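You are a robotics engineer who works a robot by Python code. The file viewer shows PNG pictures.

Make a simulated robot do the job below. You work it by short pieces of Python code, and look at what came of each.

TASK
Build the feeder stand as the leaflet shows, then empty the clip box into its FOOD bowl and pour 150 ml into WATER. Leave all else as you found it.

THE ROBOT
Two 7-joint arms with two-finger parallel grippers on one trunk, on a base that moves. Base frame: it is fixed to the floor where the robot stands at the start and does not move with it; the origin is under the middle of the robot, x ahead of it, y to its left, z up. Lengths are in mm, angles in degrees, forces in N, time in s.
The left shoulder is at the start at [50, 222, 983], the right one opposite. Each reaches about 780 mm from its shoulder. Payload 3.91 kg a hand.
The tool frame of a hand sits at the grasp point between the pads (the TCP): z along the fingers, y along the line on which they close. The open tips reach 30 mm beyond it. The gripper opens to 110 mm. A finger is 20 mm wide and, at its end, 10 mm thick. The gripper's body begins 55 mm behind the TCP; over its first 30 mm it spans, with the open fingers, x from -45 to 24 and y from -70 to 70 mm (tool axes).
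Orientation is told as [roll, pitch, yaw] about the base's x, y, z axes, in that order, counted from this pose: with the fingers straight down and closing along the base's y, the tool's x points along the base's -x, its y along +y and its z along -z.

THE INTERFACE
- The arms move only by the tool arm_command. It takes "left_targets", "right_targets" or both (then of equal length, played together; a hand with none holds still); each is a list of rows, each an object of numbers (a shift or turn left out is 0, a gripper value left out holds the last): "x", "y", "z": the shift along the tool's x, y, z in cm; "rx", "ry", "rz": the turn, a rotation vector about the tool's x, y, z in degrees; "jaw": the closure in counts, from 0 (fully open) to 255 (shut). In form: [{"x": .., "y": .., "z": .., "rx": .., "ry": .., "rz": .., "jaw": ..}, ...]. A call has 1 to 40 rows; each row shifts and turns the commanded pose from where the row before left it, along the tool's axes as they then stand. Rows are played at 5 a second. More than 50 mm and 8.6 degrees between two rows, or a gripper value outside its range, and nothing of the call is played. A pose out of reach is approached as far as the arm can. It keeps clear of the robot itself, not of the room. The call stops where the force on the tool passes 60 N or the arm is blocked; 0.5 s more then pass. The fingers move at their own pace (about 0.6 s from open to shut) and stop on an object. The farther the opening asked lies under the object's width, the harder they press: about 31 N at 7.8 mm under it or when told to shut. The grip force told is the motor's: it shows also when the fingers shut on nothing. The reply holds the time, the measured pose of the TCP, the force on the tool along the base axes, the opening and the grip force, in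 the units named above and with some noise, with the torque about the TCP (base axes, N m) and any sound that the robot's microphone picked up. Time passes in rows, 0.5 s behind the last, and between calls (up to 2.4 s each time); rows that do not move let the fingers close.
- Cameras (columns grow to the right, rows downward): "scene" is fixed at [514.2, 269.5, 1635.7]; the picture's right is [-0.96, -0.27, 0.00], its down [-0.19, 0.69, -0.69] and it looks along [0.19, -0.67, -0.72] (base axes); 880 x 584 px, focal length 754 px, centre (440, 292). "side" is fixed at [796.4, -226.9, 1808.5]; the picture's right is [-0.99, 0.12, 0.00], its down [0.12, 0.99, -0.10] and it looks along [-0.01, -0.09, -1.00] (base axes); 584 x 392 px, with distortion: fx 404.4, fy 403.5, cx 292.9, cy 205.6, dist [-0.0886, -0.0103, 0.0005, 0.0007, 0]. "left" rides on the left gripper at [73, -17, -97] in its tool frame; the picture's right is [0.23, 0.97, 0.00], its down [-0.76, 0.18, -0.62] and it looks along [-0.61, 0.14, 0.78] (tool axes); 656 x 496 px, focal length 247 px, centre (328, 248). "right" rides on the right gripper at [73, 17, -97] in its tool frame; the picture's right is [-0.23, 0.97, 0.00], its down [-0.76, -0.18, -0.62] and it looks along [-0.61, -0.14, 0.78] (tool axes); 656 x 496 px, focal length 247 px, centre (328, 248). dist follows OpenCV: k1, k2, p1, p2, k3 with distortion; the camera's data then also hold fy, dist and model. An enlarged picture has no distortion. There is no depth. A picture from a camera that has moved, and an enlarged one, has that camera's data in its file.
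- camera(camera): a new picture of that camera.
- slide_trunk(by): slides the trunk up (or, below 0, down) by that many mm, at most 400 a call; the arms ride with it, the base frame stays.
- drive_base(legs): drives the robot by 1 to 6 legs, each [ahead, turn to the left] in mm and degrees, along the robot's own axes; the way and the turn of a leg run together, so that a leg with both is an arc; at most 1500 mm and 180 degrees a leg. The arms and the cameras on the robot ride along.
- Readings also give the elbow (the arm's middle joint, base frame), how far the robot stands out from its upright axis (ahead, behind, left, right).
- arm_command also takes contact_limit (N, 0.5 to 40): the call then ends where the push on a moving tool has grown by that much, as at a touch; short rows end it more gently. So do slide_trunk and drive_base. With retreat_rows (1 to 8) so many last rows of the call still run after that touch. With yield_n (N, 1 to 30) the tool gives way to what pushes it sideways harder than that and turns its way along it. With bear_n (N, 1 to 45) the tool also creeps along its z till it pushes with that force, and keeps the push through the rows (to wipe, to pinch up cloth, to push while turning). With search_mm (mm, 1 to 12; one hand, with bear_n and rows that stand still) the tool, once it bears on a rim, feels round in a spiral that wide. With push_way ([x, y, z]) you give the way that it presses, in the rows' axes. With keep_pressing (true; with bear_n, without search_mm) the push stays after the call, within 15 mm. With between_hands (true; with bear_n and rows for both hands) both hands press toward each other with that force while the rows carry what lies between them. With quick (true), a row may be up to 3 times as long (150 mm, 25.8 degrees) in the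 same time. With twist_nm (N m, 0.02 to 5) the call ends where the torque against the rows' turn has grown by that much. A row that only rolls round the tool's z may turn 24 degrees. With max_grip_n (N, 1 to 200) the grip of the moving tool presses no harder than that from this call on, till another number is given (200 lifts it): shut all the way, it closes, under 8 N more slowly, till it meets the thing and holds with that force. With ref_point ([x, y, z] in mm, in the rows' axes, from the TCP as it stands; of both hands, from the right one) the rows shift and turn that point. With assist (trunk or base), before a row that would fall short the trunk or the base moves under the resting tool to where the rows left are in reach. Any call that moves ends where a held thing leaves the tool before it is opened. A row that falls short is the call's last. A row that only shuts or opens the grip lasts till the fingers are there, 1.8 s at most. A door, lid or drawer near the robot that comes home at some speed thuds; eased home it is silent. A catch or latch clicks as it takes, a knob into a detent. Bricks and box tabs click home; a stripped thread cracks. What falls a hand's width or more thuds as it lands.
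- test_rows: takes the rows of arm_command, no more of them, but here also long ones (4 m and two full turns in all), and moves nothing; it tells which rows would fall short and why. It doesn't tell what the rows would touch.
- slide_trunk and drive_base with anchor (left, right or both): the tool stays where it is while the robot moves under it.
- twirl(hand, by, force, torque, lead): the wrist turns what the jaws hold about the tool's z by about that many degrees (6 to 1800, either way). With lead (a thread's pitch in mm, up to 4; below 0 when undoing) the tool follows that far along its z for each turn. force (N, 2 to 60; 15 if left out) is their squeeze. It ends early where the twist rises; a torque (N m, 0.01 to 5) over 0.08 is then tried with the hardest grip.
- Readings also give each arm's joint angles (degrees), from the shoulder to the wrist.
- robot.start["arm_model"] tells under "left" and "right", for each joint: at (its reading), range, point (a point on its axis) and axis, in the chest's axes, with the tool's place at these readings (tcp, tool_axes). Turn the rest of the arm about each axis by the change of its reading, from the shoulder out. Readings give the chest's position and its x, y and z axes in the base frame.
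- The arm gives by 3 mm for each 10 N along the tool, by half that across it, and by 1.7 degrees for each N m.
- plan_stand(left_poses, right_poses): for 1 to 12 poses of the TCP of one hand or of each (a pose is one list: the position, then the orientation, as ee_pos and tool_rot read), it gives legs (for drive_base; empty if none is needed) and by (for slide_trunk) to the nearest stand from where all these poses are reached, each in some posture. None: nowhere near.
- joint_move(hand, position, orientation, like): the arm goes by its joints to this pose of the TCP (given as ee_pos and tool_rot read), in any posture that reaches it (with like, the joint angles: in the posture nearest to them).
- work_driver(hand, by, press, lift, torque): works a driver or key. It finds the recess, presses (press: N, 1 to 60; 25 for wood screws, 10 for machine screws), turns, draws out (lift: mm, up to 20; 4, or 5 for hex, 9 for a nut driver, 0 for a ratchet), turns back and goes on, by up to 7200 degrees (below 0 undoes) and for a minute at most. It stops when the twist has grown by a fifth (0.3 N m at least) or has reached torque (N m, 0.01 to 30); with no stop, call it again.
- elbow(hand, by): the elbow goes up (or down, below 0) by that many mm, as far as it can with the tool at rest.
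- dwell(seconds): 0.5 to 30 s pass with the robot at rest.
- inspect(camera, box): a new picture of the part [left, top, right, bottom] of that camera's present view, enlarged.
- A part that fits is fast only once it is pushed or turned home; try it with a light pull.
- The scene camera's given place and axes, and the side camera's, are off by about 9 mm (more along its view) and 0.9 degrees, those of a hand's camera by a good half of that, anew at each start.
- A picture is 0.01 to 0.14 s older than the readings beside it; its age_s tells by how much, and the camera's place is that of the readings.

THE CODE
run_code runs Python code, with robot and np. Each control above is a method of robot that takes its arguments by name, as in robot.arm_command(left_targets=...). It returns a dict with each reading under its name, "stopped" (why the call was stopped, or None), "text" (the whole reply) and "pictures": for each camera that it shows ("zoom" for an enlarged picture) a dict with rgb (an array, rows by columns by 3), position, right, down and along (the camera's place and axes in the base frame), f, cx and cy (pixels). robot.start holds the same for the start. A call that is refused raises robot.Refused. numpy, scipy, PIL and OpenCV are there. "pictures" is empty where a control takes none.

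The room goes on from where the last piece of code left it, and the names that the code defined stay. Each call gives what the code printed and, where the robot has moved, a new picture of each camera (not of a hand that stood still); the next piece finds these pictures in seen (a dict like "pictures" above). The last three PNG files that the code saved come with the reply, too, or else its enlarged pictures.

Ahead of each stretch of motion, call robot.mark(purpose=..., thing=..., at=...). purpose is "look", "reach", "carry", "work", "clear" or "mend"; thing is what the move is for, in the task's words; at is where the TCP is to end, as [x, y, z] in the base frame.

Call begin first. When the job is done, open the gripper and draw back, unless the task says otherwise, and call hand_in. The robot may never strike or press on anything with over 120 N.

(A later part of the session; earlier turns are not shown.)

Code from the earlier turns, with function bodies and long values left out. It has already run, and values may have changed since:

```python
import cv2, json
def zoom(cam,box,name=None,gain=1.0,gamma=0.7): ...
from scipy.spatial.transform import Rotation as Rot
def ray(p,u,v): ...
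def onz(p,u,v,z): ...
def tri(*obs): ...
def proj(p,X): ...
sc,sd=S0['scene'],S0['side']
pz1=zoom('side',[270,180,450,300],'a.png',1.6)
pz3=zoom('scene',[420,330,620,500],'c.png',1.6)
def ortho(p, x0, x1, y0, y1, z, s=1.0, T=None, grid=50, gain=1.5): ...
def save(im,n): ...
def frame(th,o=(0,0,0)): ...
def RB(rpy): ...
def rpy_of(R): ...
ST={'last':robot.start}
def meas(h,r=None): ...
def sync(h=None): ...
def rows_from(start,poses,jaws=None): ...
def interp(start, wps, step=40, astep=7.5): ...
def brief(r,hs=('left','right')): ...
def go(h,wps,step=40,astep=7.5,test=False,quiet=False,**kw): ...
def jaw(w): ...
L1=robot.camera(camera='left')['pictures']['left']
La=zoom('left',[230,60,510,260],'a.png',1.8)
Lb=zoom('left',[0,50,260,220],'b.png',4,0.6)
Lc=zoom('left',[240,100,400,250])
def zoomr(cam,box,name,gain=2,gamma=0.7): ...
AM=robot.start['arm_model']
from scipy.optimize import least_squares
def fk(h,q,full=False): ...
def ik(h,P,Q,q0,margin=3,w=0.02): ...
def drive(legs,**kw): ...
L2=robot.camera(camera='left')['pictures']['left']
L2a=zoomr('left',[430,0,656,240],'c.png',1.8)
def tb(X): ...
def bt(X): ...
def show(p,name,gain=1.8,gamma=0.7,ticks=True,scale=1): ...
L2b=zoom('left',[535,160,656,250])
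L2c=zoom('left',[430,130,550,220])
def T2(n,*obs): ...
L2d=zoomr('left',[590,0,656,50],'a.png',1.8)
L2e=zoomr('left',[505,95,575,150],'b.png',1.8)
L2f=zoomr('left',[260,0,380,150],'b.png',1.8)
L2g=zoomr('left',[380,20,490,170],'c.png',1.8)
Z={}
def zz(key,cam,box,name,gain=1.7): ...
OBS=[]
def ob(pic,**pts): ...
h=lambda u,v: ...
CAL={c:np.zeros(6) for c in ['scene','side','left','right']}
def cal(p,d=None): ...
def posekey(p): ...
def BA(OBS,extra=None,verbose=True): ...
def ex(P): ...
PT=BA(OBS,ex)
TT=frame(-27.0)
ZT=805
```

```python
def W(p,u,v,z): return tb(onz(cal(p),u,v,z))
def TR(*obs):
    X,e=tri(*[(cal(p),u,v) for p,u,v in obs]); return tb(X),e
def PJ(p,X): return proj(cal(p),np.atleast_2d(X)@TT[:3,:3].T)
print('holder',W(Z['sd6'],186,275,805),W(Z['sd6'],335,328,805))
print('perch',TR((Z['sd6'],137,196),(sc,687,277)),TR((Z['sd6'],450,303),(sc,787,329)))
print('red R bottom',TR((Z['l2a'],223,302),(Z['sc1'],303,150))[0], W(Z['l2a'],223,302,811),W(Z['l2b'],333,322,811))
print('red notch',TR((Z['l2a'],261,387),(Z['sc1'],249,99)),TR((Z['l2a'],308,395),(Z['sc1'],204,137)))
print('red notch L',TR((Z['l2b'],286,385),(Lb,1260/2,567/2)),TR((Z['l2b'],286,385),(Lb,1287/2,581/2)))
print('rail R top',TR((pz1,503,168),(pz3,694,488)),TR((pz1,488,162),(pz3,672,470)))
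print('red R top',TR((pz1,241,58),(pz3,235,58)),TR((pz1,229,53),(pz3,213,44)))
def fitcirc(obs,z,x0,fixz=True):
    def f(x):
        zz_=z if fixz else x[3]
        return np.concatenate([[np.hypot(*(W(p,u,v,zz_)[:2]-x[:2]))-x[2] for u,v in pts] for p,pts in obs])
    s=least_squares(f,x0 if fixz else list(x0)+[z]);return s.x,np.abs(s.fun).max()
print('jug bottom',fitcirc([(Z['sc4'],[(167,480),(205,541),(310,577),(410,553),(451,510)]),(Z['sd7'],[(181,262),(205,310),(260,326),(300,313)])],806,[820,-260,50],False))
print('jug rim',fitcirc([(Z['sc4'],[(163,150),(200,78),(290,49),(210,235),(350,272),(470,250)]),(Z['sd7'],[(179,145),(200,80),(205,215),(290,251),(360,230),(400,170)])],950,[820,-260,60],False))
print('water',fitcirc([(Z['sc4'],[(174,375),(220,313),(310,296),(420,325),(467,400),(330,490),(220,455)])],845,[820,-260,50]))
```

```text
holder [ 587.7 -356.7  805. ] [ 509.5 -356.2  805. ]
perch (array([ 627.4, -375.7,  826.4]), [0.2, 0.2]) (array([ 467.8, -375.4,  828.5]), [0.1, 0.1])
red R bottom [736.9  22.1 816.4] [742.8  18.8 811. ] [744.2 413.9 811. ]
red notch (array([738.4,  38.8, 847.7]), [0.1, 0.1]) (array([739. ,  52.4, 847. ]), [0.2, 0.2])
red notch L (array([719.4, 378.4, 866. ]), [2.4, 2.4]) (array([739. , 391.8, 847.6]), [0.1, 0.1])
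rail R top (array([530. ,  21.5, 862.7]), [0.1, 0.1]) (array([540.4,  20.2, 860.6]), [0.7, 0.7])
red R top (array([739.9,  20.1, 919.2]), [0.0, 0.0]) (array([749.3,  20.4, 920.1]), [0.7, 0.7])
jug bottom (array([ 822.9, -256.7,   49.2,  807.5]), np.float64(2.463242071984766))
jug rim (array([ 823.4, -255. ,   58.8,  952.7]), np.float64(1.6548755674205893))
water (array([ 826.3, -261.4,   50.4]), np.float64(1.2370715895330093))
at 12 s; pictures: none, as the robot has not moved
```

```python
def rect(u0,u1,v0,v1): return np.array([[u0,v0],[u1,v0],[u1,v1],[u0,v1]],float)
def circ(u,v,r): a=np.linspace(0,2*np.pi,24,endpoint=False);return np.c_[u+r*np.cos(a),v+r*np.sin(a)]
def sep(A,B):
    best=-1e9
    for P,Q in((A,B),(B,A)):
        e=np.roll(P,-1,0)-P;n=np.c_[e[:,1],-e[:,0]];n/=np.linalg.norm(n,axis=1)[:,None]
        best=max(best,((Q@n.T).min(0)-(P@n.T).max(0)).max(),((P@n.T).min(0)-(Q@n.T).max(0)).max())
    return best
def place(P,u,v,th):
    c,s=np.cos(np.radians(th)),np.sin(np.radians(th));return P@np.array([[c,s],[-s,c]])+[u,v]
obst=dict(holder=rect(505,588,-445,-356),perch=rect(465,628,-382,-369),rack=rect(505,770,135,296),riser=rect(838,1058,-12,440),box=np.array([[826,-72],[835,-178],[980,-165],[972,-58]],float),tray=circ(712,-548,76),sideA=rect(590,612,91,340),sideB=rect(660,682,91,340),handle=rect(838,865,-210,-160))
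redO=rect(739,749,18,414);railO=rect(530,540,19,414)
def clear(u,v,th,useRed=True,useRail=True):
    B=place(rect(-90,90,-200,200),u,v,th);SL=place(rect(-124,124,166,178),u,v,th);SR=place(rect(-124,124,-178,-166),u,v,th)
    RD=place(rect(97,107,-198,198),u,v,th);RL=place(rect(-107,-97,-198,198),u,v,th)
    c={}
    for n,O in list(obst.items())+([('red',redO)] if useRed else [])+([('rail',railO)] if useRail else []):
        c[n]=min(sep(P,O) for P in (B,SL,SR))
    c['jug']=min([sep(B,circ(823,-256,51))]+[sep(P,circ(823,-256,60)) for P in (SL,SR,RD)])
    c['riser2']=sep(RD,obst['riser'])
    c['edge']=B[:,0].min()-484+25
    return c
from scipy.optimize import minimize
for ur,ul in((True,True),(False,True),(False,False)):
  print('red in rack',ur,'rail',ul)
  for th in range(-60,31,10):
    best=None
    for u0,v0 in((620,-160),(670,-170)):
        s=minimize(lambda x:-min(clear(x[0],x[1],th,ur,ul).values()),[u0,v0],method='Nelder-Mead',options=dict(xatol=.5,fatol=.1,initial_simplex=np.array([[u0,v0],[u0+25,v0],[u0,v0+25]])))
        if best is None or s.fun<best.fun: best=s
    c=clear(*best.x,th,ur,ul);print('  ',th,best.x,round(-best.fun,1),[(k,round(x)) for k,x in sorted(c.items(),key=lambda a:a[1])[:4]])
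```

```text
red in rack True rail True
   -60 [ 646.6 -189.9] -30.6 [('edge', -31), ('box', -31), ('holder', -30), ('handle', -22)]
   -50 [ 644.  -184.2] -26.1 [('edge', -26), ('box', -26), ('holder', -26), ('perch', -25)]
   -40 [ 638.9 -135.9] -17.8 [('box', -18), ('red', -18), ('edge', -18), ('holder', 9)]
   -30 [ 635.8 -152. ] -1.2 [('perch', -1), ('red', -1), ('edge', -1), ('holder', 1)]
   -20 [ 663.5 -168.2] 0.8 [('perch', 1), ('red', 1), ('holder', 2), ('riser2', 8)]
   -10 [ 666.5 -169.5] -2.7 [('red', -3), ('holder', -3), ('jug', 2), ('perch', 3)]
   0 [ 645.2 -158. ] -2.0 [('red', -2), ('holder', -2), ('rail', -1), ('jug', 11)]
   10 [ 641.8 -161.2] -4.9 [('rail', -5), ('perch', -5), ('jug', -5), ('holder', -3)]
   20 [ 604.1 -158. ] -11.7 [('rail', -12), ('holder', -12), ('jug', -11), ('edge', -8)]
   30 [ 605.  -146.6] -31.9 [('edge', -32), ('jug', -32), ('rail', -24), ('holder', -5)]
red in rack False rail True
   -60 [ 646.6 -189.9] -30.6 [('edge', -31), ('box', -31), ('holder', -30), ('handle', -22)]
   -50 [ 644.  -184.2] -26.1 [('edge', -26), ('box', -26), ('holder', -26), ('perch', -25)]
   -40 [ 661.6 -120. ] -4.1 [('box', -4), ('sideB', -4), ('riser', -4), ('edge', 5)]
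   -30 [ 646.6 -141.1] 9.6 [('riser2', 10), ('edge', 10), ('perch', 10), ('box', 12)]
   -20 [ 642.5 -141.7] 18.1 [('riser', 18), ('sideA', 18), ('perch', 19), ('holder', 20)]
   -10 [ 653.3 -141.9] 20.0 [('rail', 20), ('jug', 20), ('sideA', 20), ('holder', 22)]
   0 [ 641.5 -157.5] -1.5 [('holder', -2), ('rail', -1), ('perch', 11), ('jug', 15)]
   10 [ 641.8 -161.2] -4.9 [('rail', -5), ('perch', -5), ('jug', -5), ('holder', -3)]
   20 [ 604.1 -158. ] -11.7 [('rail', -12), ('holder', -12), ('jug', -11), ('edge', -8)]
   30 [ 605.  -146.6] -31.9 [('edge', -32), ('jug', -32), ('rail', -24), ('holder', -5)]
red in rack False rail False
   -60 [ 646.6 -189.9] -30.6 [('edge', -31), ('box', -31), ('holder', -30), ('handle', -22)]
   -50 [ 644.  -184.2] -26.1 [('edge', -26), ('box', -26), ('holder', -26), ('perch', -25)]
   -40 [ 661.6 -120. ] -4.1 [('box', -4), ('sideB', -4), ('riser', -4), ('edge', 5)]
   -30 [ 646.6 -141.1] 9.6 [('riser2', 10), ('edge', 10), ('perch', 10), ('box', 12)]
   -20 [ 642.5 -141.7] 18.1 [('riser', 18), ('sideA', 18), ('perch', 19), ('holder', 20)]
   -10 [ 652.2 -142.8] 21.1 [('jug', 21), ('holder', 21), ('sideA', 21), ('perch', 27)]
   0 [ 620.  -132.5] 23.5 [('holder', 24), ('sideA', 24), ('sideB', 24), ('jug', 30)]
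   10 [ 595.  -130.8] 12.5 [('sideB', 13), ('edge', 13), ('holder', 13), ('sideA', 15)]
   20 [ 602.1 -156.3] -10.2 [('jug', -10), ('holder', -10), ('edge', -10), ('perch', -6)]
   30 [617.7 -98.2] -19.4 [('sideA', -19), ('edge', -19), ('jug', -19), ('rack', 15)]
at 12 s; pictures: none, as the robot has not moved
```

```python
zz('g1','side',[485,255,584,345],'a.png',2.6)
zz('g2','scene',[455,290,690,480],'b.png',2.6)
Pg,Rg=meas('left')
def drawtool(p,P,R,name,gain=2.6,scale=1.5):
    a=(np.clip(p['rgb']/255*gain,0,1)**0.7*255).astype(np.uint8).copy();a=cv2.resize(a,None,fx=scale,fy=scale)
    def line(A,B,c):
        uv=proj(cal(p),np.array([P+R@A,P+R@B]))*scale;cv2.line(a,tuple(np.int32(uv[0])),tuple(np.int32(uv[1])),c,1)
    def box(x0,x1,y0,y1,z0,z1,c):
        for y in(y0,y1):
            for z in(z0,z1): line([x0,y,z],[x1,y,z],c)
            for x in(x0,x1): line([x,y,z0],[x,y,z1],c)
        for x in(x0,x1):
            for z in(z0,z1): line([x,y0,z],[x,y1,z],c)
    box(-10,10,55,65,-55,30,(255,0,0));box(-10,10,-65,-55,-55,30,(255,0,0));box(-45,24,-70,70,-85,-55,(0,255,0))
    save(a,name)
drawtool(Z['g1'],Pg,Rg,'a.png');drawtool(Z['g2'],Pg,Rg,'b.png')
```

```text
at 12 s; pictures: a.png, b.png
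```

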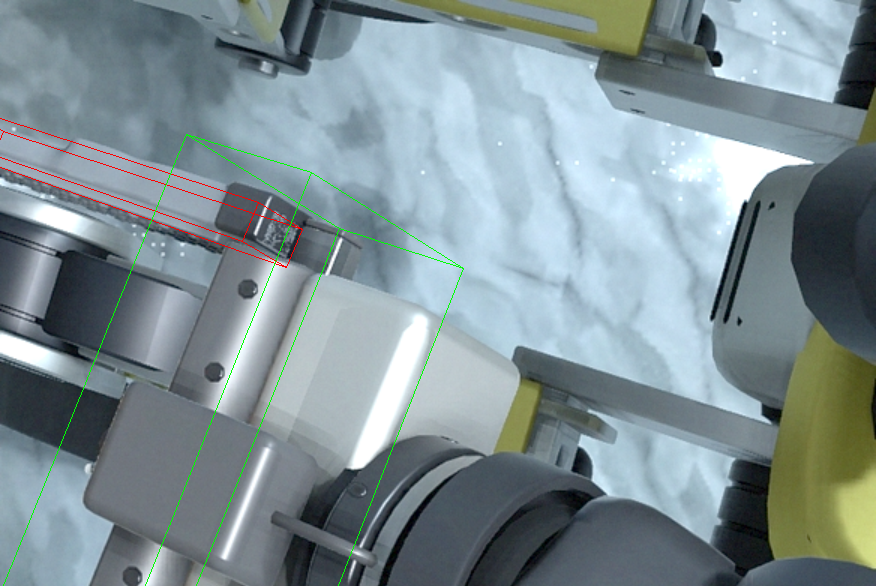

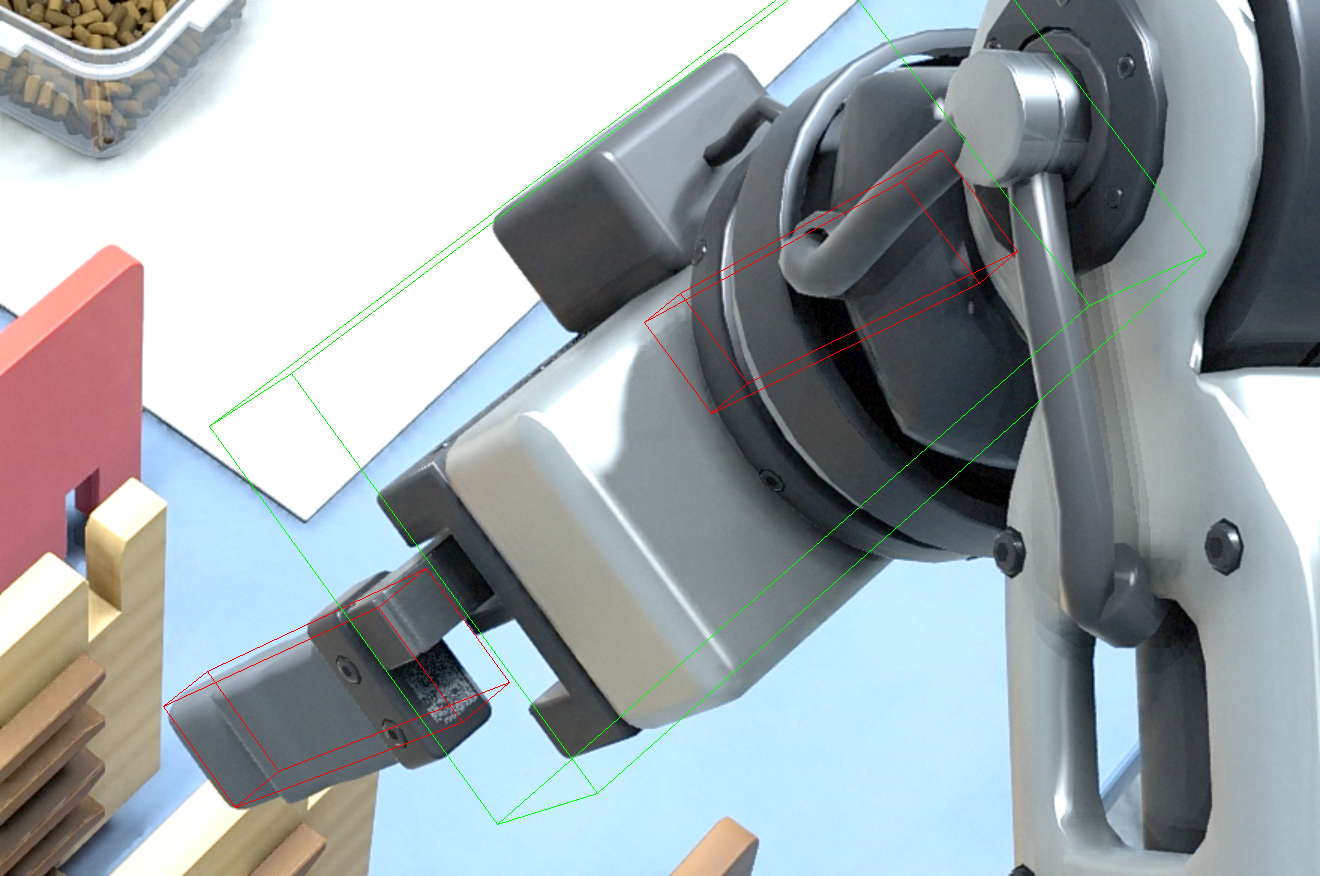

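```python
zz('g3','side',[462,240,527,284],'a.png',2.6)
zz('g4','side',[450,295,550,362],'b.png',2.6)
def ontool(p,u,v,P,R,ax,val):
    o,d=ray(cal(p),u,v);o=R.T@(o-P);d=R.T@d;return o+d*(val-o[ax])/d[ax]
for uv in[(377,497),(418,546),(530,712),(570,758),(640,733),(445,447)]:
    print(uv,ontool(Z['g2'],uv[0]/1.5,uv[1]/1.5,Pg,Rg,2,-55),ontool(Z['g2'],uv[0]/1.5,uv[1]/1.5,Pg,Rg,1,55))
print(proj(cal(Z['g2']),Pg+Rg@np.array([73,-17,-97]))*1.5)
print('cam dir',Rg.T@(cal(sd)['position']-Pg))
# tool-plane orthos
def toolortho(p,P,R,xv,name):
    T=np.eye(4);T[:3,:3]=R@np.array([[0,0,-1],[0,1,0],[1,0,0]]);T[:3,3]=P
    save(ortho(cal(p),-120,45,-80,80,-xv,5,T=T,grid=10,gain=2.6),name)
Z['g5']=zoom('side',[450,240,584,360]);Z['g5']['cam']='side'
toolortho(Z['g5'],Pg,Rg,-10,'c.png')
```

```text
(377, 497) [-22.4  54.8 -55. ] [-22.4  55.  -55.5]
(418, 546) [-13.2  54.  -55. ] [-13.4  55.  -56.8]
(530, 712) [ 15.1  55.2 -55. ] [ 15.1  55.  -54.6]
(570, 758) [ 23.7  54.3 -55. ] [ 23.5  55.  -56.2]
(640, 733) [ 27.6  42.7 -55. ] [ 23.2  55.  -77.3]
(445, 447) [-21.9  40.8 -55. ] [-24.1  55.  -80.5]
[[1255.6  704.6]]
cam dir [-570.    15.5 -399.6]
at 12 s; pictures: a.png, b.png, c.png
```

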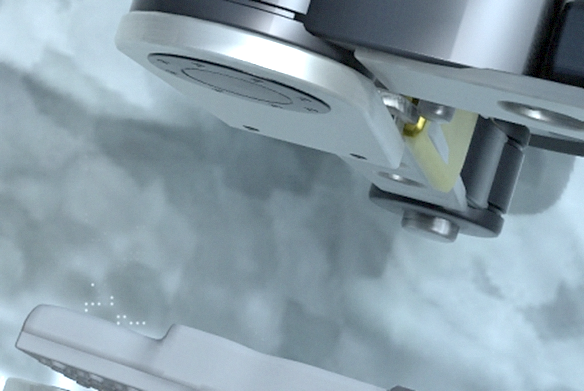

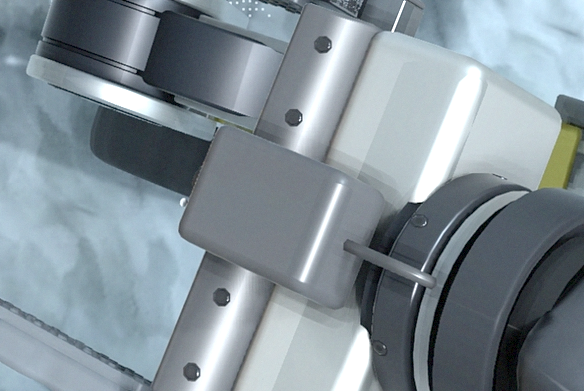

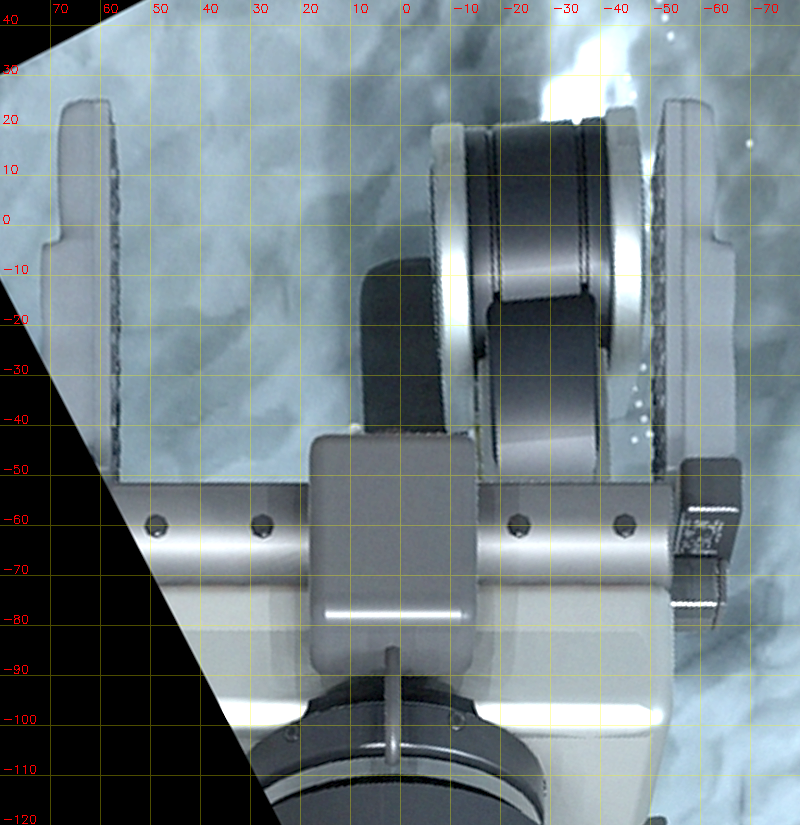

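```python
zz('rb','side',[440,190,584,340],'a.png',2.6)
im=sd['rgb'][190:392,430:584]
save(cv2.resize((np.clip(im/255*2.6,0,1)**.7*255).astype(np.uint8),None,fx=4,fy=4,interpolation=cv2.INTER_CUBIC),'b.png')
im=seen['side']['rgb'][190:392,430:584]
save(cv2.resize((np.clip(im/255*2.6,0,1)**.7*255).astype(np.uint8),None,fx=4,fy=4,interpolation=cv2.INTER_CUBIC),'c.png')
```

```text
at 12 s; pictures: a.png, b.png, c.png
```

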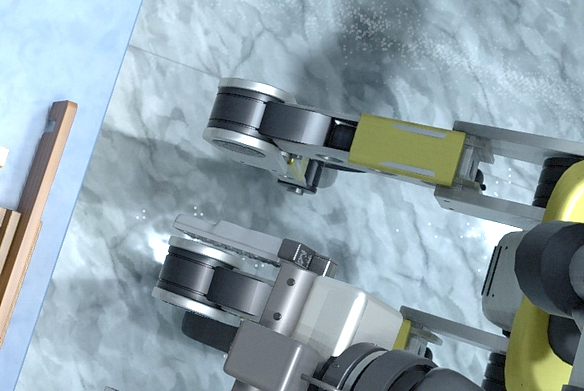

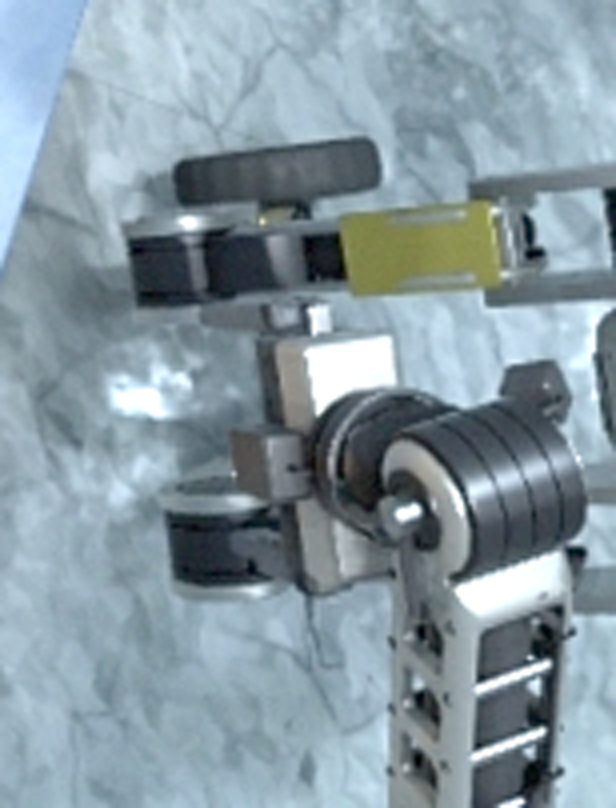

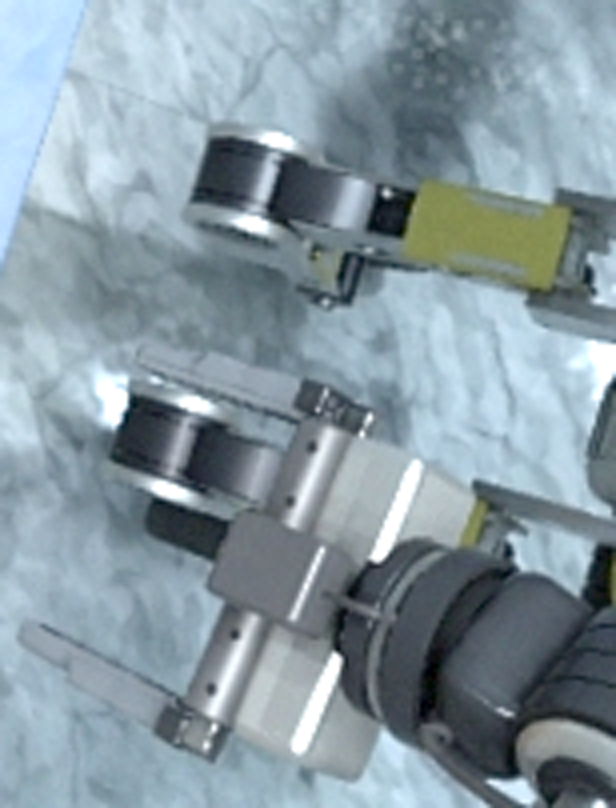

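```python
for z in (300,400,500,600,700,800,900,1000):
    print(z,'knees',W(Z['rb'],211,106,z)[:2],W(Z['rb'],160,267,z)[:2],'box',W(Z['rb'],489,272,z)[:2],'thigh top',W(Z['rb'],455,152,z)[:2],W(Z['rb'],400,335,z)[:2],'yellow',W(Z['rb'],548,210,z)[:2])
print('riser',W(Z['sc3'],776,551,805),W(Z['sc3'],820,516,805),W(Z['sc3'],315,0,805),'top',TR((Z['sc3'],591,267),(Z['sd3'],359,231)))
print('tube top',fitcirc([(Lc,[(94,303),(120,274),(165,272),(208,297),(218,333),(175,359),(120,345)]),(L2c,[(401,322),(430,372),(500,390),(600,362),(440,258),(530,210),(640,193)])],1000,[617,412,28],False))
show(L2a,'a.png',1.8,scale=2);show(La,'b.png',1.8,scale=2)
```

```text
300 knees [ 169.6 -129.6] [168.9 127. ] box [-296.6  -36. ] thigh top [-199.1 -190.7] [-197.3   98.6] yellow [-355.  -155.3]
400 knees [ 212.4 -110.3] [211.7 129.1] box [-222.7  -23. ] thigh top [-131.7 -167.4] [-130.1  102.6] yellow [-277.3 -134.3]
500 knees [255.2 -91.1] [254.6 131.3] box [-148.8  -10. ] thigh top [ -64.4 -144. ] [-62.8 106.7] yellow [-199.5 -113.3]
600 knees [298.  -71.8] [297.5 133.5] box [-75.    3.1] thigh top [   3.  -120.7] [  4.5 110.8] yellow [-121.7  -92.3]
700 knees [340.8 -52.5] [340.3 135.7] box [-1.1 16.1] thigh top [ 70.4 -97.3] [ 71.7 114.9] yellow [-43.9 -71.4]
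800 knees [383.6 -33.2] [383.2 137.9] box [72.8 29.2] thigh top [137.8 -74. ] [139.  118.9] yellow [ 33.8 -50.4]
900 knees [426.4 -13.9] [426.  140.1] box [146.7  42.2] thigh top [205.2 -50.6] [206.3 123. ] yellow [111.6 -29.4]
1000 knees [469.3   5.4] [468.9 142.2] box [220.6  55.3] thigh top [272.6 -27.3] [273.5 127.1] yellow [189.4  -8.4]
riser [836.5 437.9 805. ] [836.3 427.  805. ] [1039.4  438.3  805. ] top (array([836.5, 437.2, 933.7]), [0.1, 0.1])
tube top (array([ 611.3,  408.2,   32.8, 1016.1]), np.float64(5.254551131354972))
at 12 s; pictures: a.png, b.png
```

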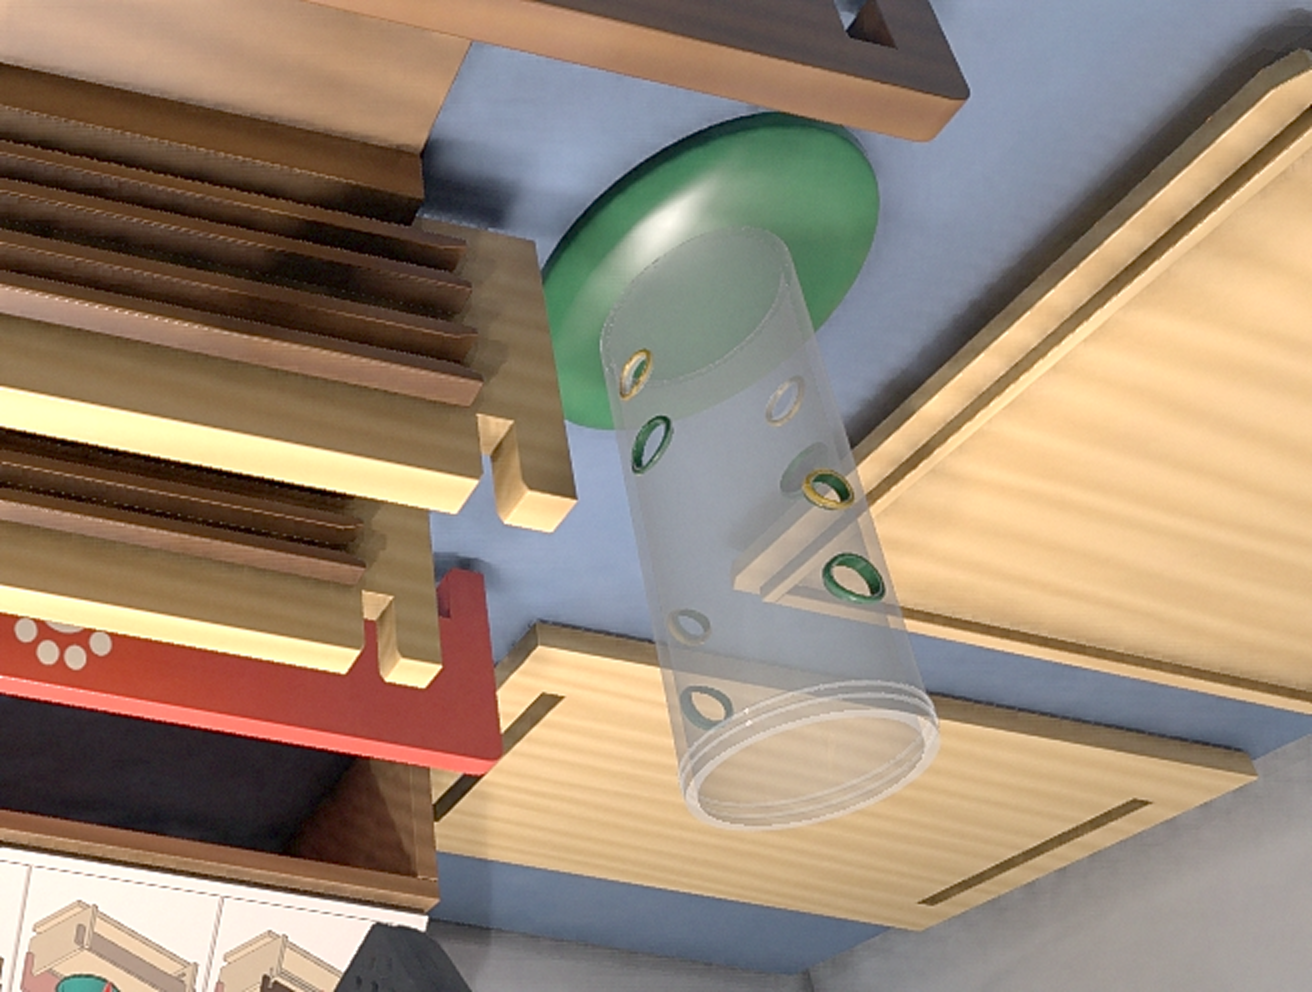

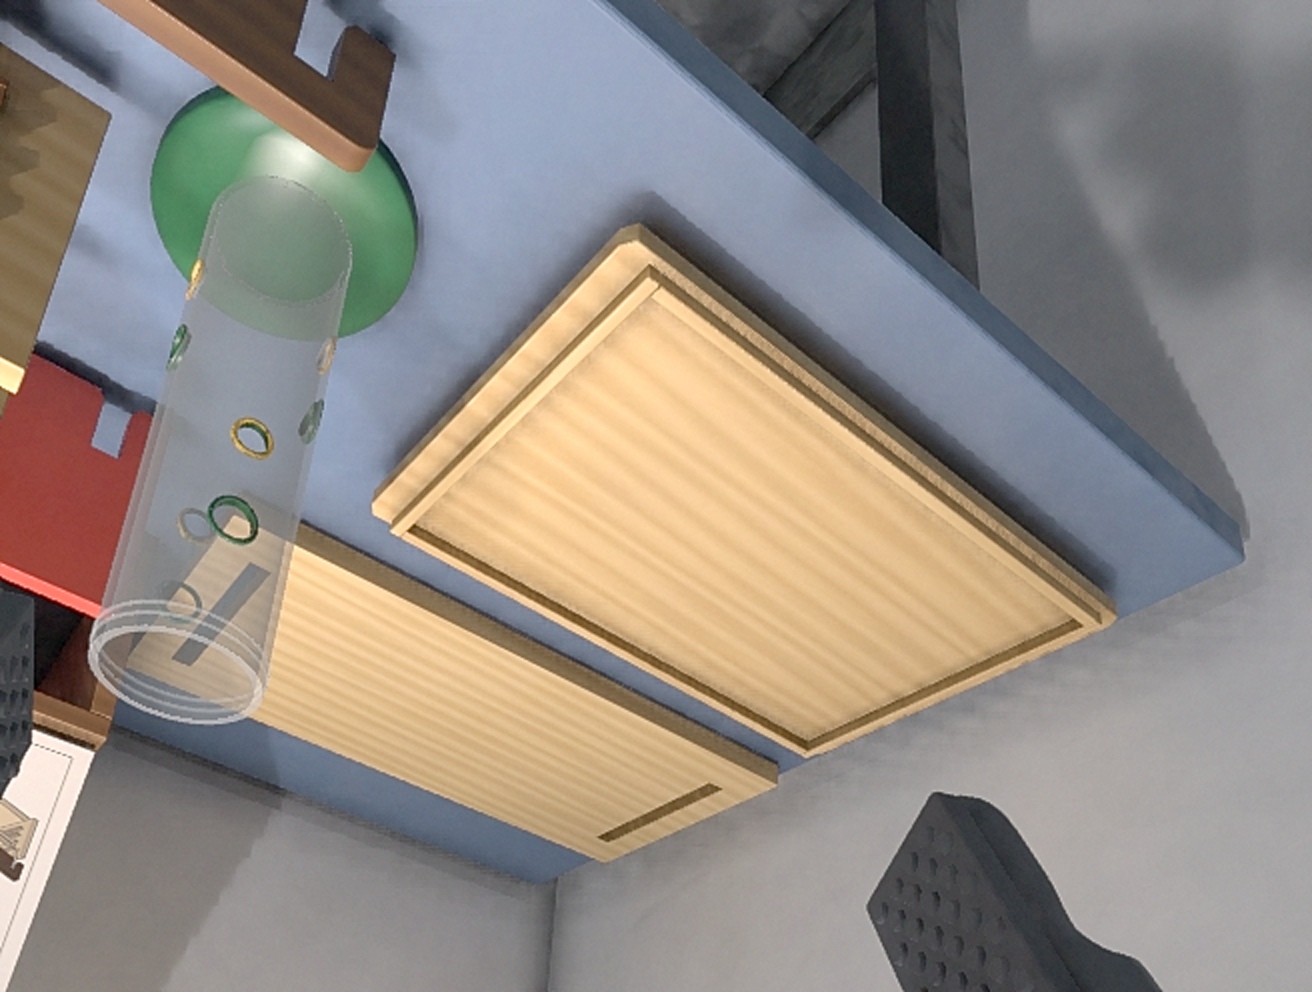

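```python
rr=lambda u,v:(656-u,496-v)
print('FR top side',TR((La,*h(616,243)),(L2d,*rr(90,286))))
print('FR bot side',TR((La,*h(616,232)),(L2d,*rr(118,328))))
print('FR bot front',TR((La,*h(638,224)),(L2d,*rr(24,380))))
print('BR top',TR((La,*h(372,513)),(L2e,*rr(543,68))))
print('rim BR',TR((La,*h(391,532)),(L2e,*rr(480,42))))
for z in (826,830,834):
  print(z,'FL',W(La,*h(1116,616),z),'FR',W(La,*h(640,239),z),'rimFR',W(La,*h(651,277),z+8),'rimFL',W(La,*h(1100,623),z+8),'rimBL',W(La,*h(807,758),z+8),'rimBR',W(La,*h(391,532),z+8))
print('red L top',W(L2a,*h(500,757),916),W(L2c,166,290,912),W(L2c,141,51,816))
print('rail L',W(La,*h(396,57),816),W(La,*h(377,148),856),W(L2a,*h(970,95),856))
```

```text
FR top side (array([527.2, 505.6, 832.2]), [0.3, 0.3])
FR bot side (array([527.6, 505.5, 824.7]), [0.6, 0.6])
FR bot front (array([522.4, 511.3, 822. ]), [0.1, 0.1])
BR top (array([711.1, 507.6, 831.4]), [0.1, 0.1])
rim BR (array([709.2, 518.3, 837.9]), [0.1, 0.1])
826 FL [531.5 839.8 826. ] FR [524.1 514.  826. ] rimFR [528.2 523.6 834. ] rimFL [534.4 829.1 834. ] rimBL [720.6 829.5 834. ] rimBR [713.7 520.4 834. ]
830 FL [529.  834.6 830. ] FR [521.7 512.1 830. ] rimFR [525.7 521.6 838. ] rimFL [531.8 823.9 838. ] rimBL [716.1 824.3 838. ] rimBR [709.2 518.4 838. ]
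834 FL [526.5 829.4 834. ] FR [519.3 510.2 834. ] rimFR [523.2 519.6 842. ] rimFL [529.2 818.6 842. ] rimBL [711.6 819.1 842. ] rimBR [704.8 516.3 842. ]
red L top [745.3 412.9 916. ] [748.3 416.  912. ] [740.2 410.8 816. ]
rail L [530.7 412.  816. ] [534.1 412.9 856. ] [533.5 414.4 856. ]
at 12 s; pictures: none, as the robot has not moved
```

```python
RTT=TT[:3,:3]
def Rx(a): return Rot.from_euler('x',a,degrees=True).as_matrix()
def Ry(a): return Rot.from_euler('y',a,degrees=True).as_matrix()
def Rz(a): return Rot.from_euler('z',a,degrees=True).as_matrix()
# fast FK
def _rod(a,t):
    K=np.array([[0,-a[2],a[1]],[a[2],0,-a[0]],[-a[1],a[0],0]]);return np.eye(3)+np.sin(t)*K+(1-np.cos(t))*K@K
_A={h_:np.array(AM[h_]['axis'],float)/np.linalg.norm(AM[h_]['axis'],axis=1)[:,None] for h_ in AM}
_P={h_:np.array(AM[h_]['point'],float) for h_ in AM}
def fkj(hd,q):
    m=AM[hd];R=np.eye(3);t=np.zeros(3);pts=np.zeros((7,3));ax=np.zeros((7,3))
    for i in range(7):
        a=_A[hd][i];p=_P[hd][i];pts[i]=R@p+t;ax[i]=R@a
        Ri=_rod(a,np.radians(q[i]-m['at'][i]));t=t+R@(p-Ri@p);R=R@Ri
    P=R@np.array(m['tcp'])+t;Q=R@np.array(m['tool_axes']).T
    J=np.r_[np.cross(ax,P-pts).T,ax.T*300]
    return P,Q,J,pts
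def ik2(hd,P,Q,q0,n=60,center=0.3):
    rg=np.array(AM[hd]['range']);lo,hi=rg[:,0],rg[:,1];q=np.clip(np.array(q0,float),lo,hi)
    for it in range(n):
        p,R,J,pts=fkj(hd,q);e=np.r_[P-p,Rot.from_matrix(Q@R.T).as_rotvec()*300]
        g=np.exp(-(q-lo)/10)-np.exp(-(hi-q)/10)
        free=np.ones(7)
        for _ in range(2):
            Jf=J*free;Ji=Jf.T@np.linalg.inv(Jf@Jf.T+25*np.eye(6))
            dq=np.degrees(Ji@e)+(np.eye(7)-Ji@Jf)@(g*free)*center*10*(it<n-5)
            hit=((q+dq<lo)&(dq<0)&(q<=lo+.01))|((q+dq>hi)&(dq>0)&(q>=hi-.01))
            if not hit.any(): break
            free[hit]=0
        m=np.abs(dq).max()
        if m>12:dq*=12/m
        q=np.clip(q+dq*free,lo,hi)
        if m<0.02:break
    p,R,J,pts=fkj(hd,q);e=np.linalg.norm(np.r_[P-p,Rot.from_matrix(Q@R.T).as_rotvec()*300])
    return q,e,min((q-lo).min(),(hi-q).min()),pts
def follow(hd,stand,poses,q0,pr=True,sub=True):
    # poses in the table frame; stand=(u,v,heading,zchest)
    Rs=Rz(stand[2]);o=np.array([stand[0],stand[1],stand[3]]);q=q0;out=[]
    for k,(P,Q) in enumerate(poses):
        if sub and k>0:
            for p_,Q_ in interp(poses[k-1],[(P,Q)],80,15)[0][:-1]:
                q,e,m,pts=ik2(hd,Rs.T@(p_-o),Rs.T@Q_,q,n=14)
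                if e>3 and pr: print('    mid fail',p_,round(e))
        q,e,m,pts=ik2(hd,Rs.T@(np.array(P)-o),Rs.T@Q,q,n=40)
        el=Rs@pts[3]+o;out.append((q,e,m,el))
        if pr: print(k,'P',np.array(P),'e %.1f m %.0f'%(e,m),'q',np.round(q).astype(int),'el',np.round(el))
    return out
def tipP(tip,R): return (np.array(tip,float)-30*R[:,2],R)
Rp=RB([0,-30,0])
def plate_pose(tip0,phi,vtip,piv_v):  # tip0: tip at rest; the far bottom edge lies at piv_v
    rel=Rx(-phi)@(np.array(tip0,float)-[tip0[0],piv_v,ZT]); tip=np.array([tip0[0],piv_v,ZT])+rel
    if vtip is not None: tip[1]=vtip
    return tipP(tip,Rx(-phi)@Rp)
t0=[850,468.3,811];t1=[594,-322,811]
ks=[tipP([820,468,1000],Rp),tipP(t0,Rp)]+[plate_pose(t0,a,470,857) for a in (40,85)]+[tipP([780,470,1425],Rx(-85)@Rp),tipP([640,300,1425],Rx(-85)@Rp),tipP([594,30,1360],Rx(-85)@Rp)]+[plate_pose(t1,a,None,66.7) for a in (85,60,30,0)]
qL=ST['last']['left_joint angles']
for st in [(340,10,0,1130),(350,0,0,1100)]:
    print(st);o=follow('left',st,ks,qL)
```

```text
(340, 10, 0, 1130)
0 P [ 805.  468. 1026.] e 0.0 m 43 q [107  85 -97 101  85 -71  17] el [ 432.  527. 1140.]
1 P [835.  468.3 837. ] e 0.0 m 38 q [  86   76 -109   90   77  -38   22] el [ 480.  516. 1117.]
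2 P [ 835.   486.7 1079.4] e 0.0 m 35 q [103  79 -91  68 129 -76  -1] el [ 467.  520. 1148.]
3 P [ 835.   495.9 1195. ] e 0.0 m 9 q [ 86  70 -60  44 155 -91  15] el [ 508.  506. 1132.]
4 P [ 765.   495.9 1427.3] e 14.5 m 0 q [ 138   47  -55    2  118 -115   32] el [ 526.  437. 1299.]
    mid fail [ 718.3  439.2 1427.3] 44
    mid fail [ 671.7  382.5 1427.3] 98
5 P [ 625.   325.9 1427.3] e 146.6 m 0 q [ 153   34 -105    2  164 -115   48] el [ 511.  382. 1358.]
    mid fail [ 613.5  258.4 1411. ] 202
    mid fail [ 602.   190.9 1394.8] 236
    mid fail [ 590.5  123.4 1378.5] 254
6 P [ 579.    55.9 1362.3] e 273.0 m 0 q [ 158   -3  -25    2   85 -107   72] el [ 486.  206. 1411.]
    mid fail [ 579.    58.8 1306.5] 317
    mid fail [ 579.    61.7 1250.8] 358
7 P [ 579.    64.7 1195. ] e 393.4 m 0 q [ 130    0  -25    2   92 -108   45] el [ 608.  221. 1334.]
    mid fail [ 579.     9.8 1182.5] 377
    mid fail [ 579.   -45.1 1170.1] 351
8 P [ 579.  -100.  1157.6] e 335.7 m 0 q [ 135  -23  -93    2  145 -100   55] el [ 577.   98. 1319.]
    mid fail [ 579.  -151.3 1114.1] 351
    mid fail [ 579.  -202.6 1070.6] 378
9 P [ 579.  -253.9 1027. ] e 405.1 m 0 q [118 -23 -99   2 143 -99  37] el [ 626.   98. 1253.]
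    mid fail [ 579.  -276.6  963.7] 436
    mid fail [ 579.  -299.3  900.3] 433
10 P [ 579. -322.  837.] e 441.2 m 0 q [  68  -23 -101    2  124  -63    6] el [ 635.   98. 1025.]
(350, 0, 0, 1100)
0 P [ 805.  468. 1026.] e 0.0 m 39 q [111  86 -95 100  87 -76  14] el [ 437.  518. 1112.]
1 P [835.  468.3 837. ] e 0.0 m 38 q [  90   80 -109   93   79  -43   19] el [ 470.  512. 1094.]
2 P [ 835.   486.7 1079.4] e 0.0 m 34 q [108  78 -91  66 128 -81   1] el [ 476.  510. 1124.]
3 P [ 835.   495.9 1195. ] e 0.0 m 10 q [ 94  69 -64  39 154 -95  17] el [ 522.  494. 1118.]
    mid fail [ 782.5  495.9 1369.2] 10
4 P [ 765.   495.9 1427.3] e 32.4 m 0 q [ 143   46  -58    2  118 -115   36] el [ 522.  426. 1280.]
    mid fail [ 718.3  439.2 1427.3] 25
5 P [ 625.   325.9 1427.3] e 0.0 m 16 q [152  79 -81  87 148 -78  75] el [ 434.  510. 1170.]
6 P [ 579.    55.9 1362.3] e 0.0 m 15 q [149  61 -75 129 112 -41 131] el [ 477.  474. 1240.]
    mid fail [ 579.    61.7 1250.8] 29
7 P [ 579.    64.7 1195. ] e 68.7 m 0 q [113  71 -58 144 104 -39 123] el [ 502.  497. 1154.]
    mid fail [ 579.     9.8 1182.5] 54
    mid fail [ 579.   -45.1 1170.1] 23
8 P [ 579.  -100.  1157.6] e 0.0 m 5 q [119  14 -69 139  65 -72 160] el [ 652.  277. 1250.]
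9 P [ 579.  -253.9 1027. ] e 29.8 m 0 q [133 -23 -92 101  81 -63 149] el [ 594.   88. 1282.]
    mid fail [ 579.  -276.6  963.7] 109
    mid fail [ 579.  -299.3  900.3] 185
10 P [ 579. -322.  837.] e 275.5 m 0 q [  71  -23  -93   82   57 -109  141] el [ 652.   88. 1014.]
at 12 s; pictures: none, as the robot has not moved
```

```python
t1=[594,-324,811]
kp=[tipP([818,300,1150],Rp),tipP([830,468,1000],Rp),tipP(t0,Rp)]+[plate_pose(t0,a,470,857) for a in (40,85)]
for st in [(300,110,0,1000),(300,150,0,1000)]:
    print(st);o=follow('left',st,kp,qL)
kq=[plate_pose(t1,a,None,64.7) for a in (85,60,30,0)]
for st in [(200,-150,0,1000),(180,-200,0,1000),(150,-200,0,1000)]:
    print(st);follow('left',st,kq,o[-1][0])
zz('fl1','left',[170,165,260,235],'a.png',4)
zz('fl2','left',[400,210,490,280],'b.png',4)
```

```text
(300, 110, 0, 1000)
0 P [ 803.  300. 1176.] e 0.0 m 15 q [ 134   32  -91   73  100 -100   41] el [ 539.  473. 1183.]
1 P [ 815.  468. 1026.] e 0.0 m 30 q [123  63 -98  91  91 -85  29] el [ 481.  587. 1082.]
2 P [835.  468.3 837. ] e 0.0 m 40 q [ 103   67 -107   98   77  -60   36] el [ 483.  598. 1026.]
3 P [ 835.   486.7 1079.4] e 0.0 m 34 q [117  63 -89  66 123 -81  20] el [ 485.  589. 1070.]
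4 P [ 835.   495.9 1195. ] e 0.0 m 17 q [107  59 -67  48 147 -80  33] el [ 509.  578. 1056.]
(300, 150, 0, 1000)
0 P [ 803.  300. 1176.] e 0.0 m 16 q [134  27 -91  71 100 -99  45] el [ 548.  488. 1191.]
1 P [ 815.  468. 1026.] e 0.0 m 30 q [123  59 -98  94  91 -85  35] el [ 494.  617. 1091.]
2 P [835.  468.3 837. ] e 0.0 m 40 q [ 103   63 -107  101   75  -61   44] el [ 501.  628. 1030.]
3 P [ 835.   486.7 1079.4] e 0.0 m 38 q [117  63 -89  74 122 -77  27] el [ 488.  627. 1070.]
4 P [ 835.   495.9 1195. ] e 0.0 m 16 q [105  61 -67  60 148 -71  36] el [ 503.  624. 1049.]
(200, -150, 0, 1000)
0 P [ 579.    62.7 1195. ] e 0.0 m 24 q [109  81 -65 115 140 -45  68] el [ 306.  364. 1028.]
1 P [ 579.  -102.  1157.6] e 0.0 m 26 q [123  51 -75 118 105 -53  99] el [ 417.  292. 1114.]
2 P [ 579.  -255.9 1027. ] e 0.0 m 35 q [127  12 -91 107  90 -63 112] el [ 486.  115. 1177.]
3 P [ 579. -324.  837.] e 0.0 m 3 q [ 109  -20 -105   85   81  -78  107] el [ 509.  -49. 1086.]
(180, -200, 0, 1000)
0 P [ 579.    62.7 1195. ] e 0.0 m 18 q [105  83 -63 105 146 -52  57] el [ 282.  315. 1023.]
1 P [ 579.  -102.  1157.6] e 0.0 m 29 q [118  58 -71 115 111 -57  87] el [ 382.  263. 1088.]
2 P [ 579.  -255.9 1027. ] e 0.0 m 33 q [123  22 -89 111  89 -66 106] el [ 469.  114. 1153.]
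3 P [ 579. -324.  837.] e 0.0 m 12 q [ 110  -11 -106   94   79  -76  107] el [ 503.  -52. 1095.]
(150, -200, 0, 1000)
0 P [ 579.    62.7 1195. ] e 0.0 m 19 q [104  78 -64 100 145 -53  55] el [ 276.  309. 1028.]
1 P [ 579.  -102.  1157.6] e 0.0 m 35 q [117  55 -74 109 112 -55  83] el [ 362.  255. 1090.]
2 P [ 579.  -255.9 1027. ] e 0.0 m 38 q [122  21 -91 106  90 -63 100] el [ 442.  111. 1150.]
3 P [ 579. -324.  837.] e 0.0 m 13 q [ 109  -10 -108   88   80  -74  102] el [ 475.  -49. 1090.]
at 12 s; pictures: a.png, b.png
```

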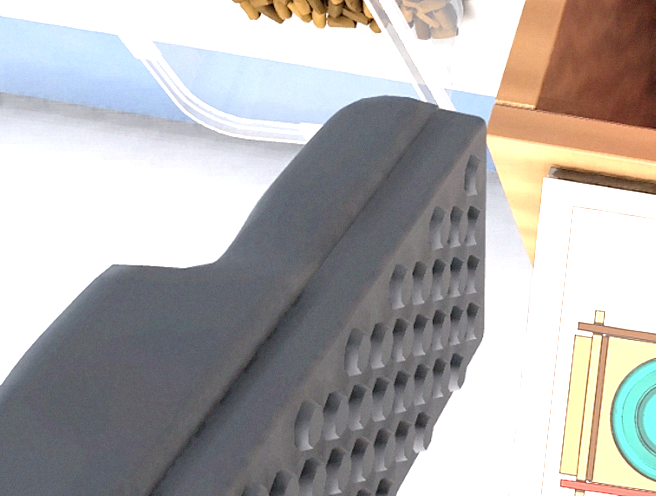

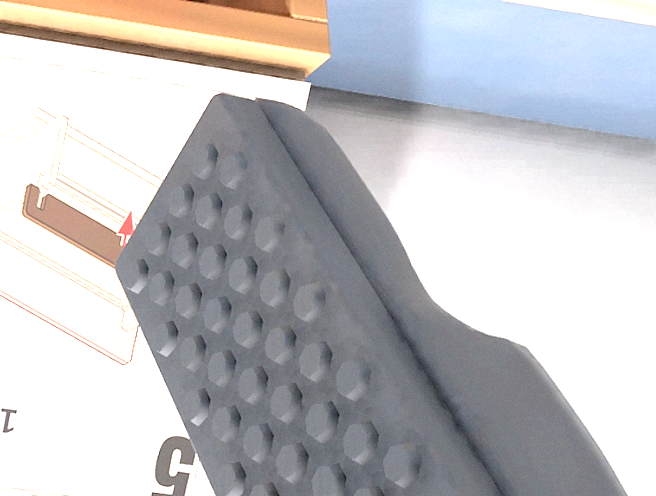

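```python
def tile(ps,name,gain=4,cols=2,s=1):
    ims=[(np.clip(p['rgb']/255*gain,0,1)**.7*255).astype(np.uint8) for p in ps]
    while len(ims)%cols: ims.append(np.zeros_like(ims[0]))
    save(np.vstack([np.hstack(ims[i:i+cols]) for i in range(0,len(ims),cols)]),name)
def zk(key,cam,box):
    Z[key]=zoom(cam,box);Z[key]['cam']=cam;return Z[key]
tile([zk('sl1','left',[140,285,280,375]),zk('sl2','left',[435,320,575,410])],'a.png',5)
tile([zk('fr1','right',[175,215,265,285]),zk('fr2','right',[395,172,485,242]),zk('sr1','right',[85,335,225,425]),zk('sr2','right',[375,300,515,390])],'b.png',5)
```

```text
at 12 s; pictures: a.png, b.png
```

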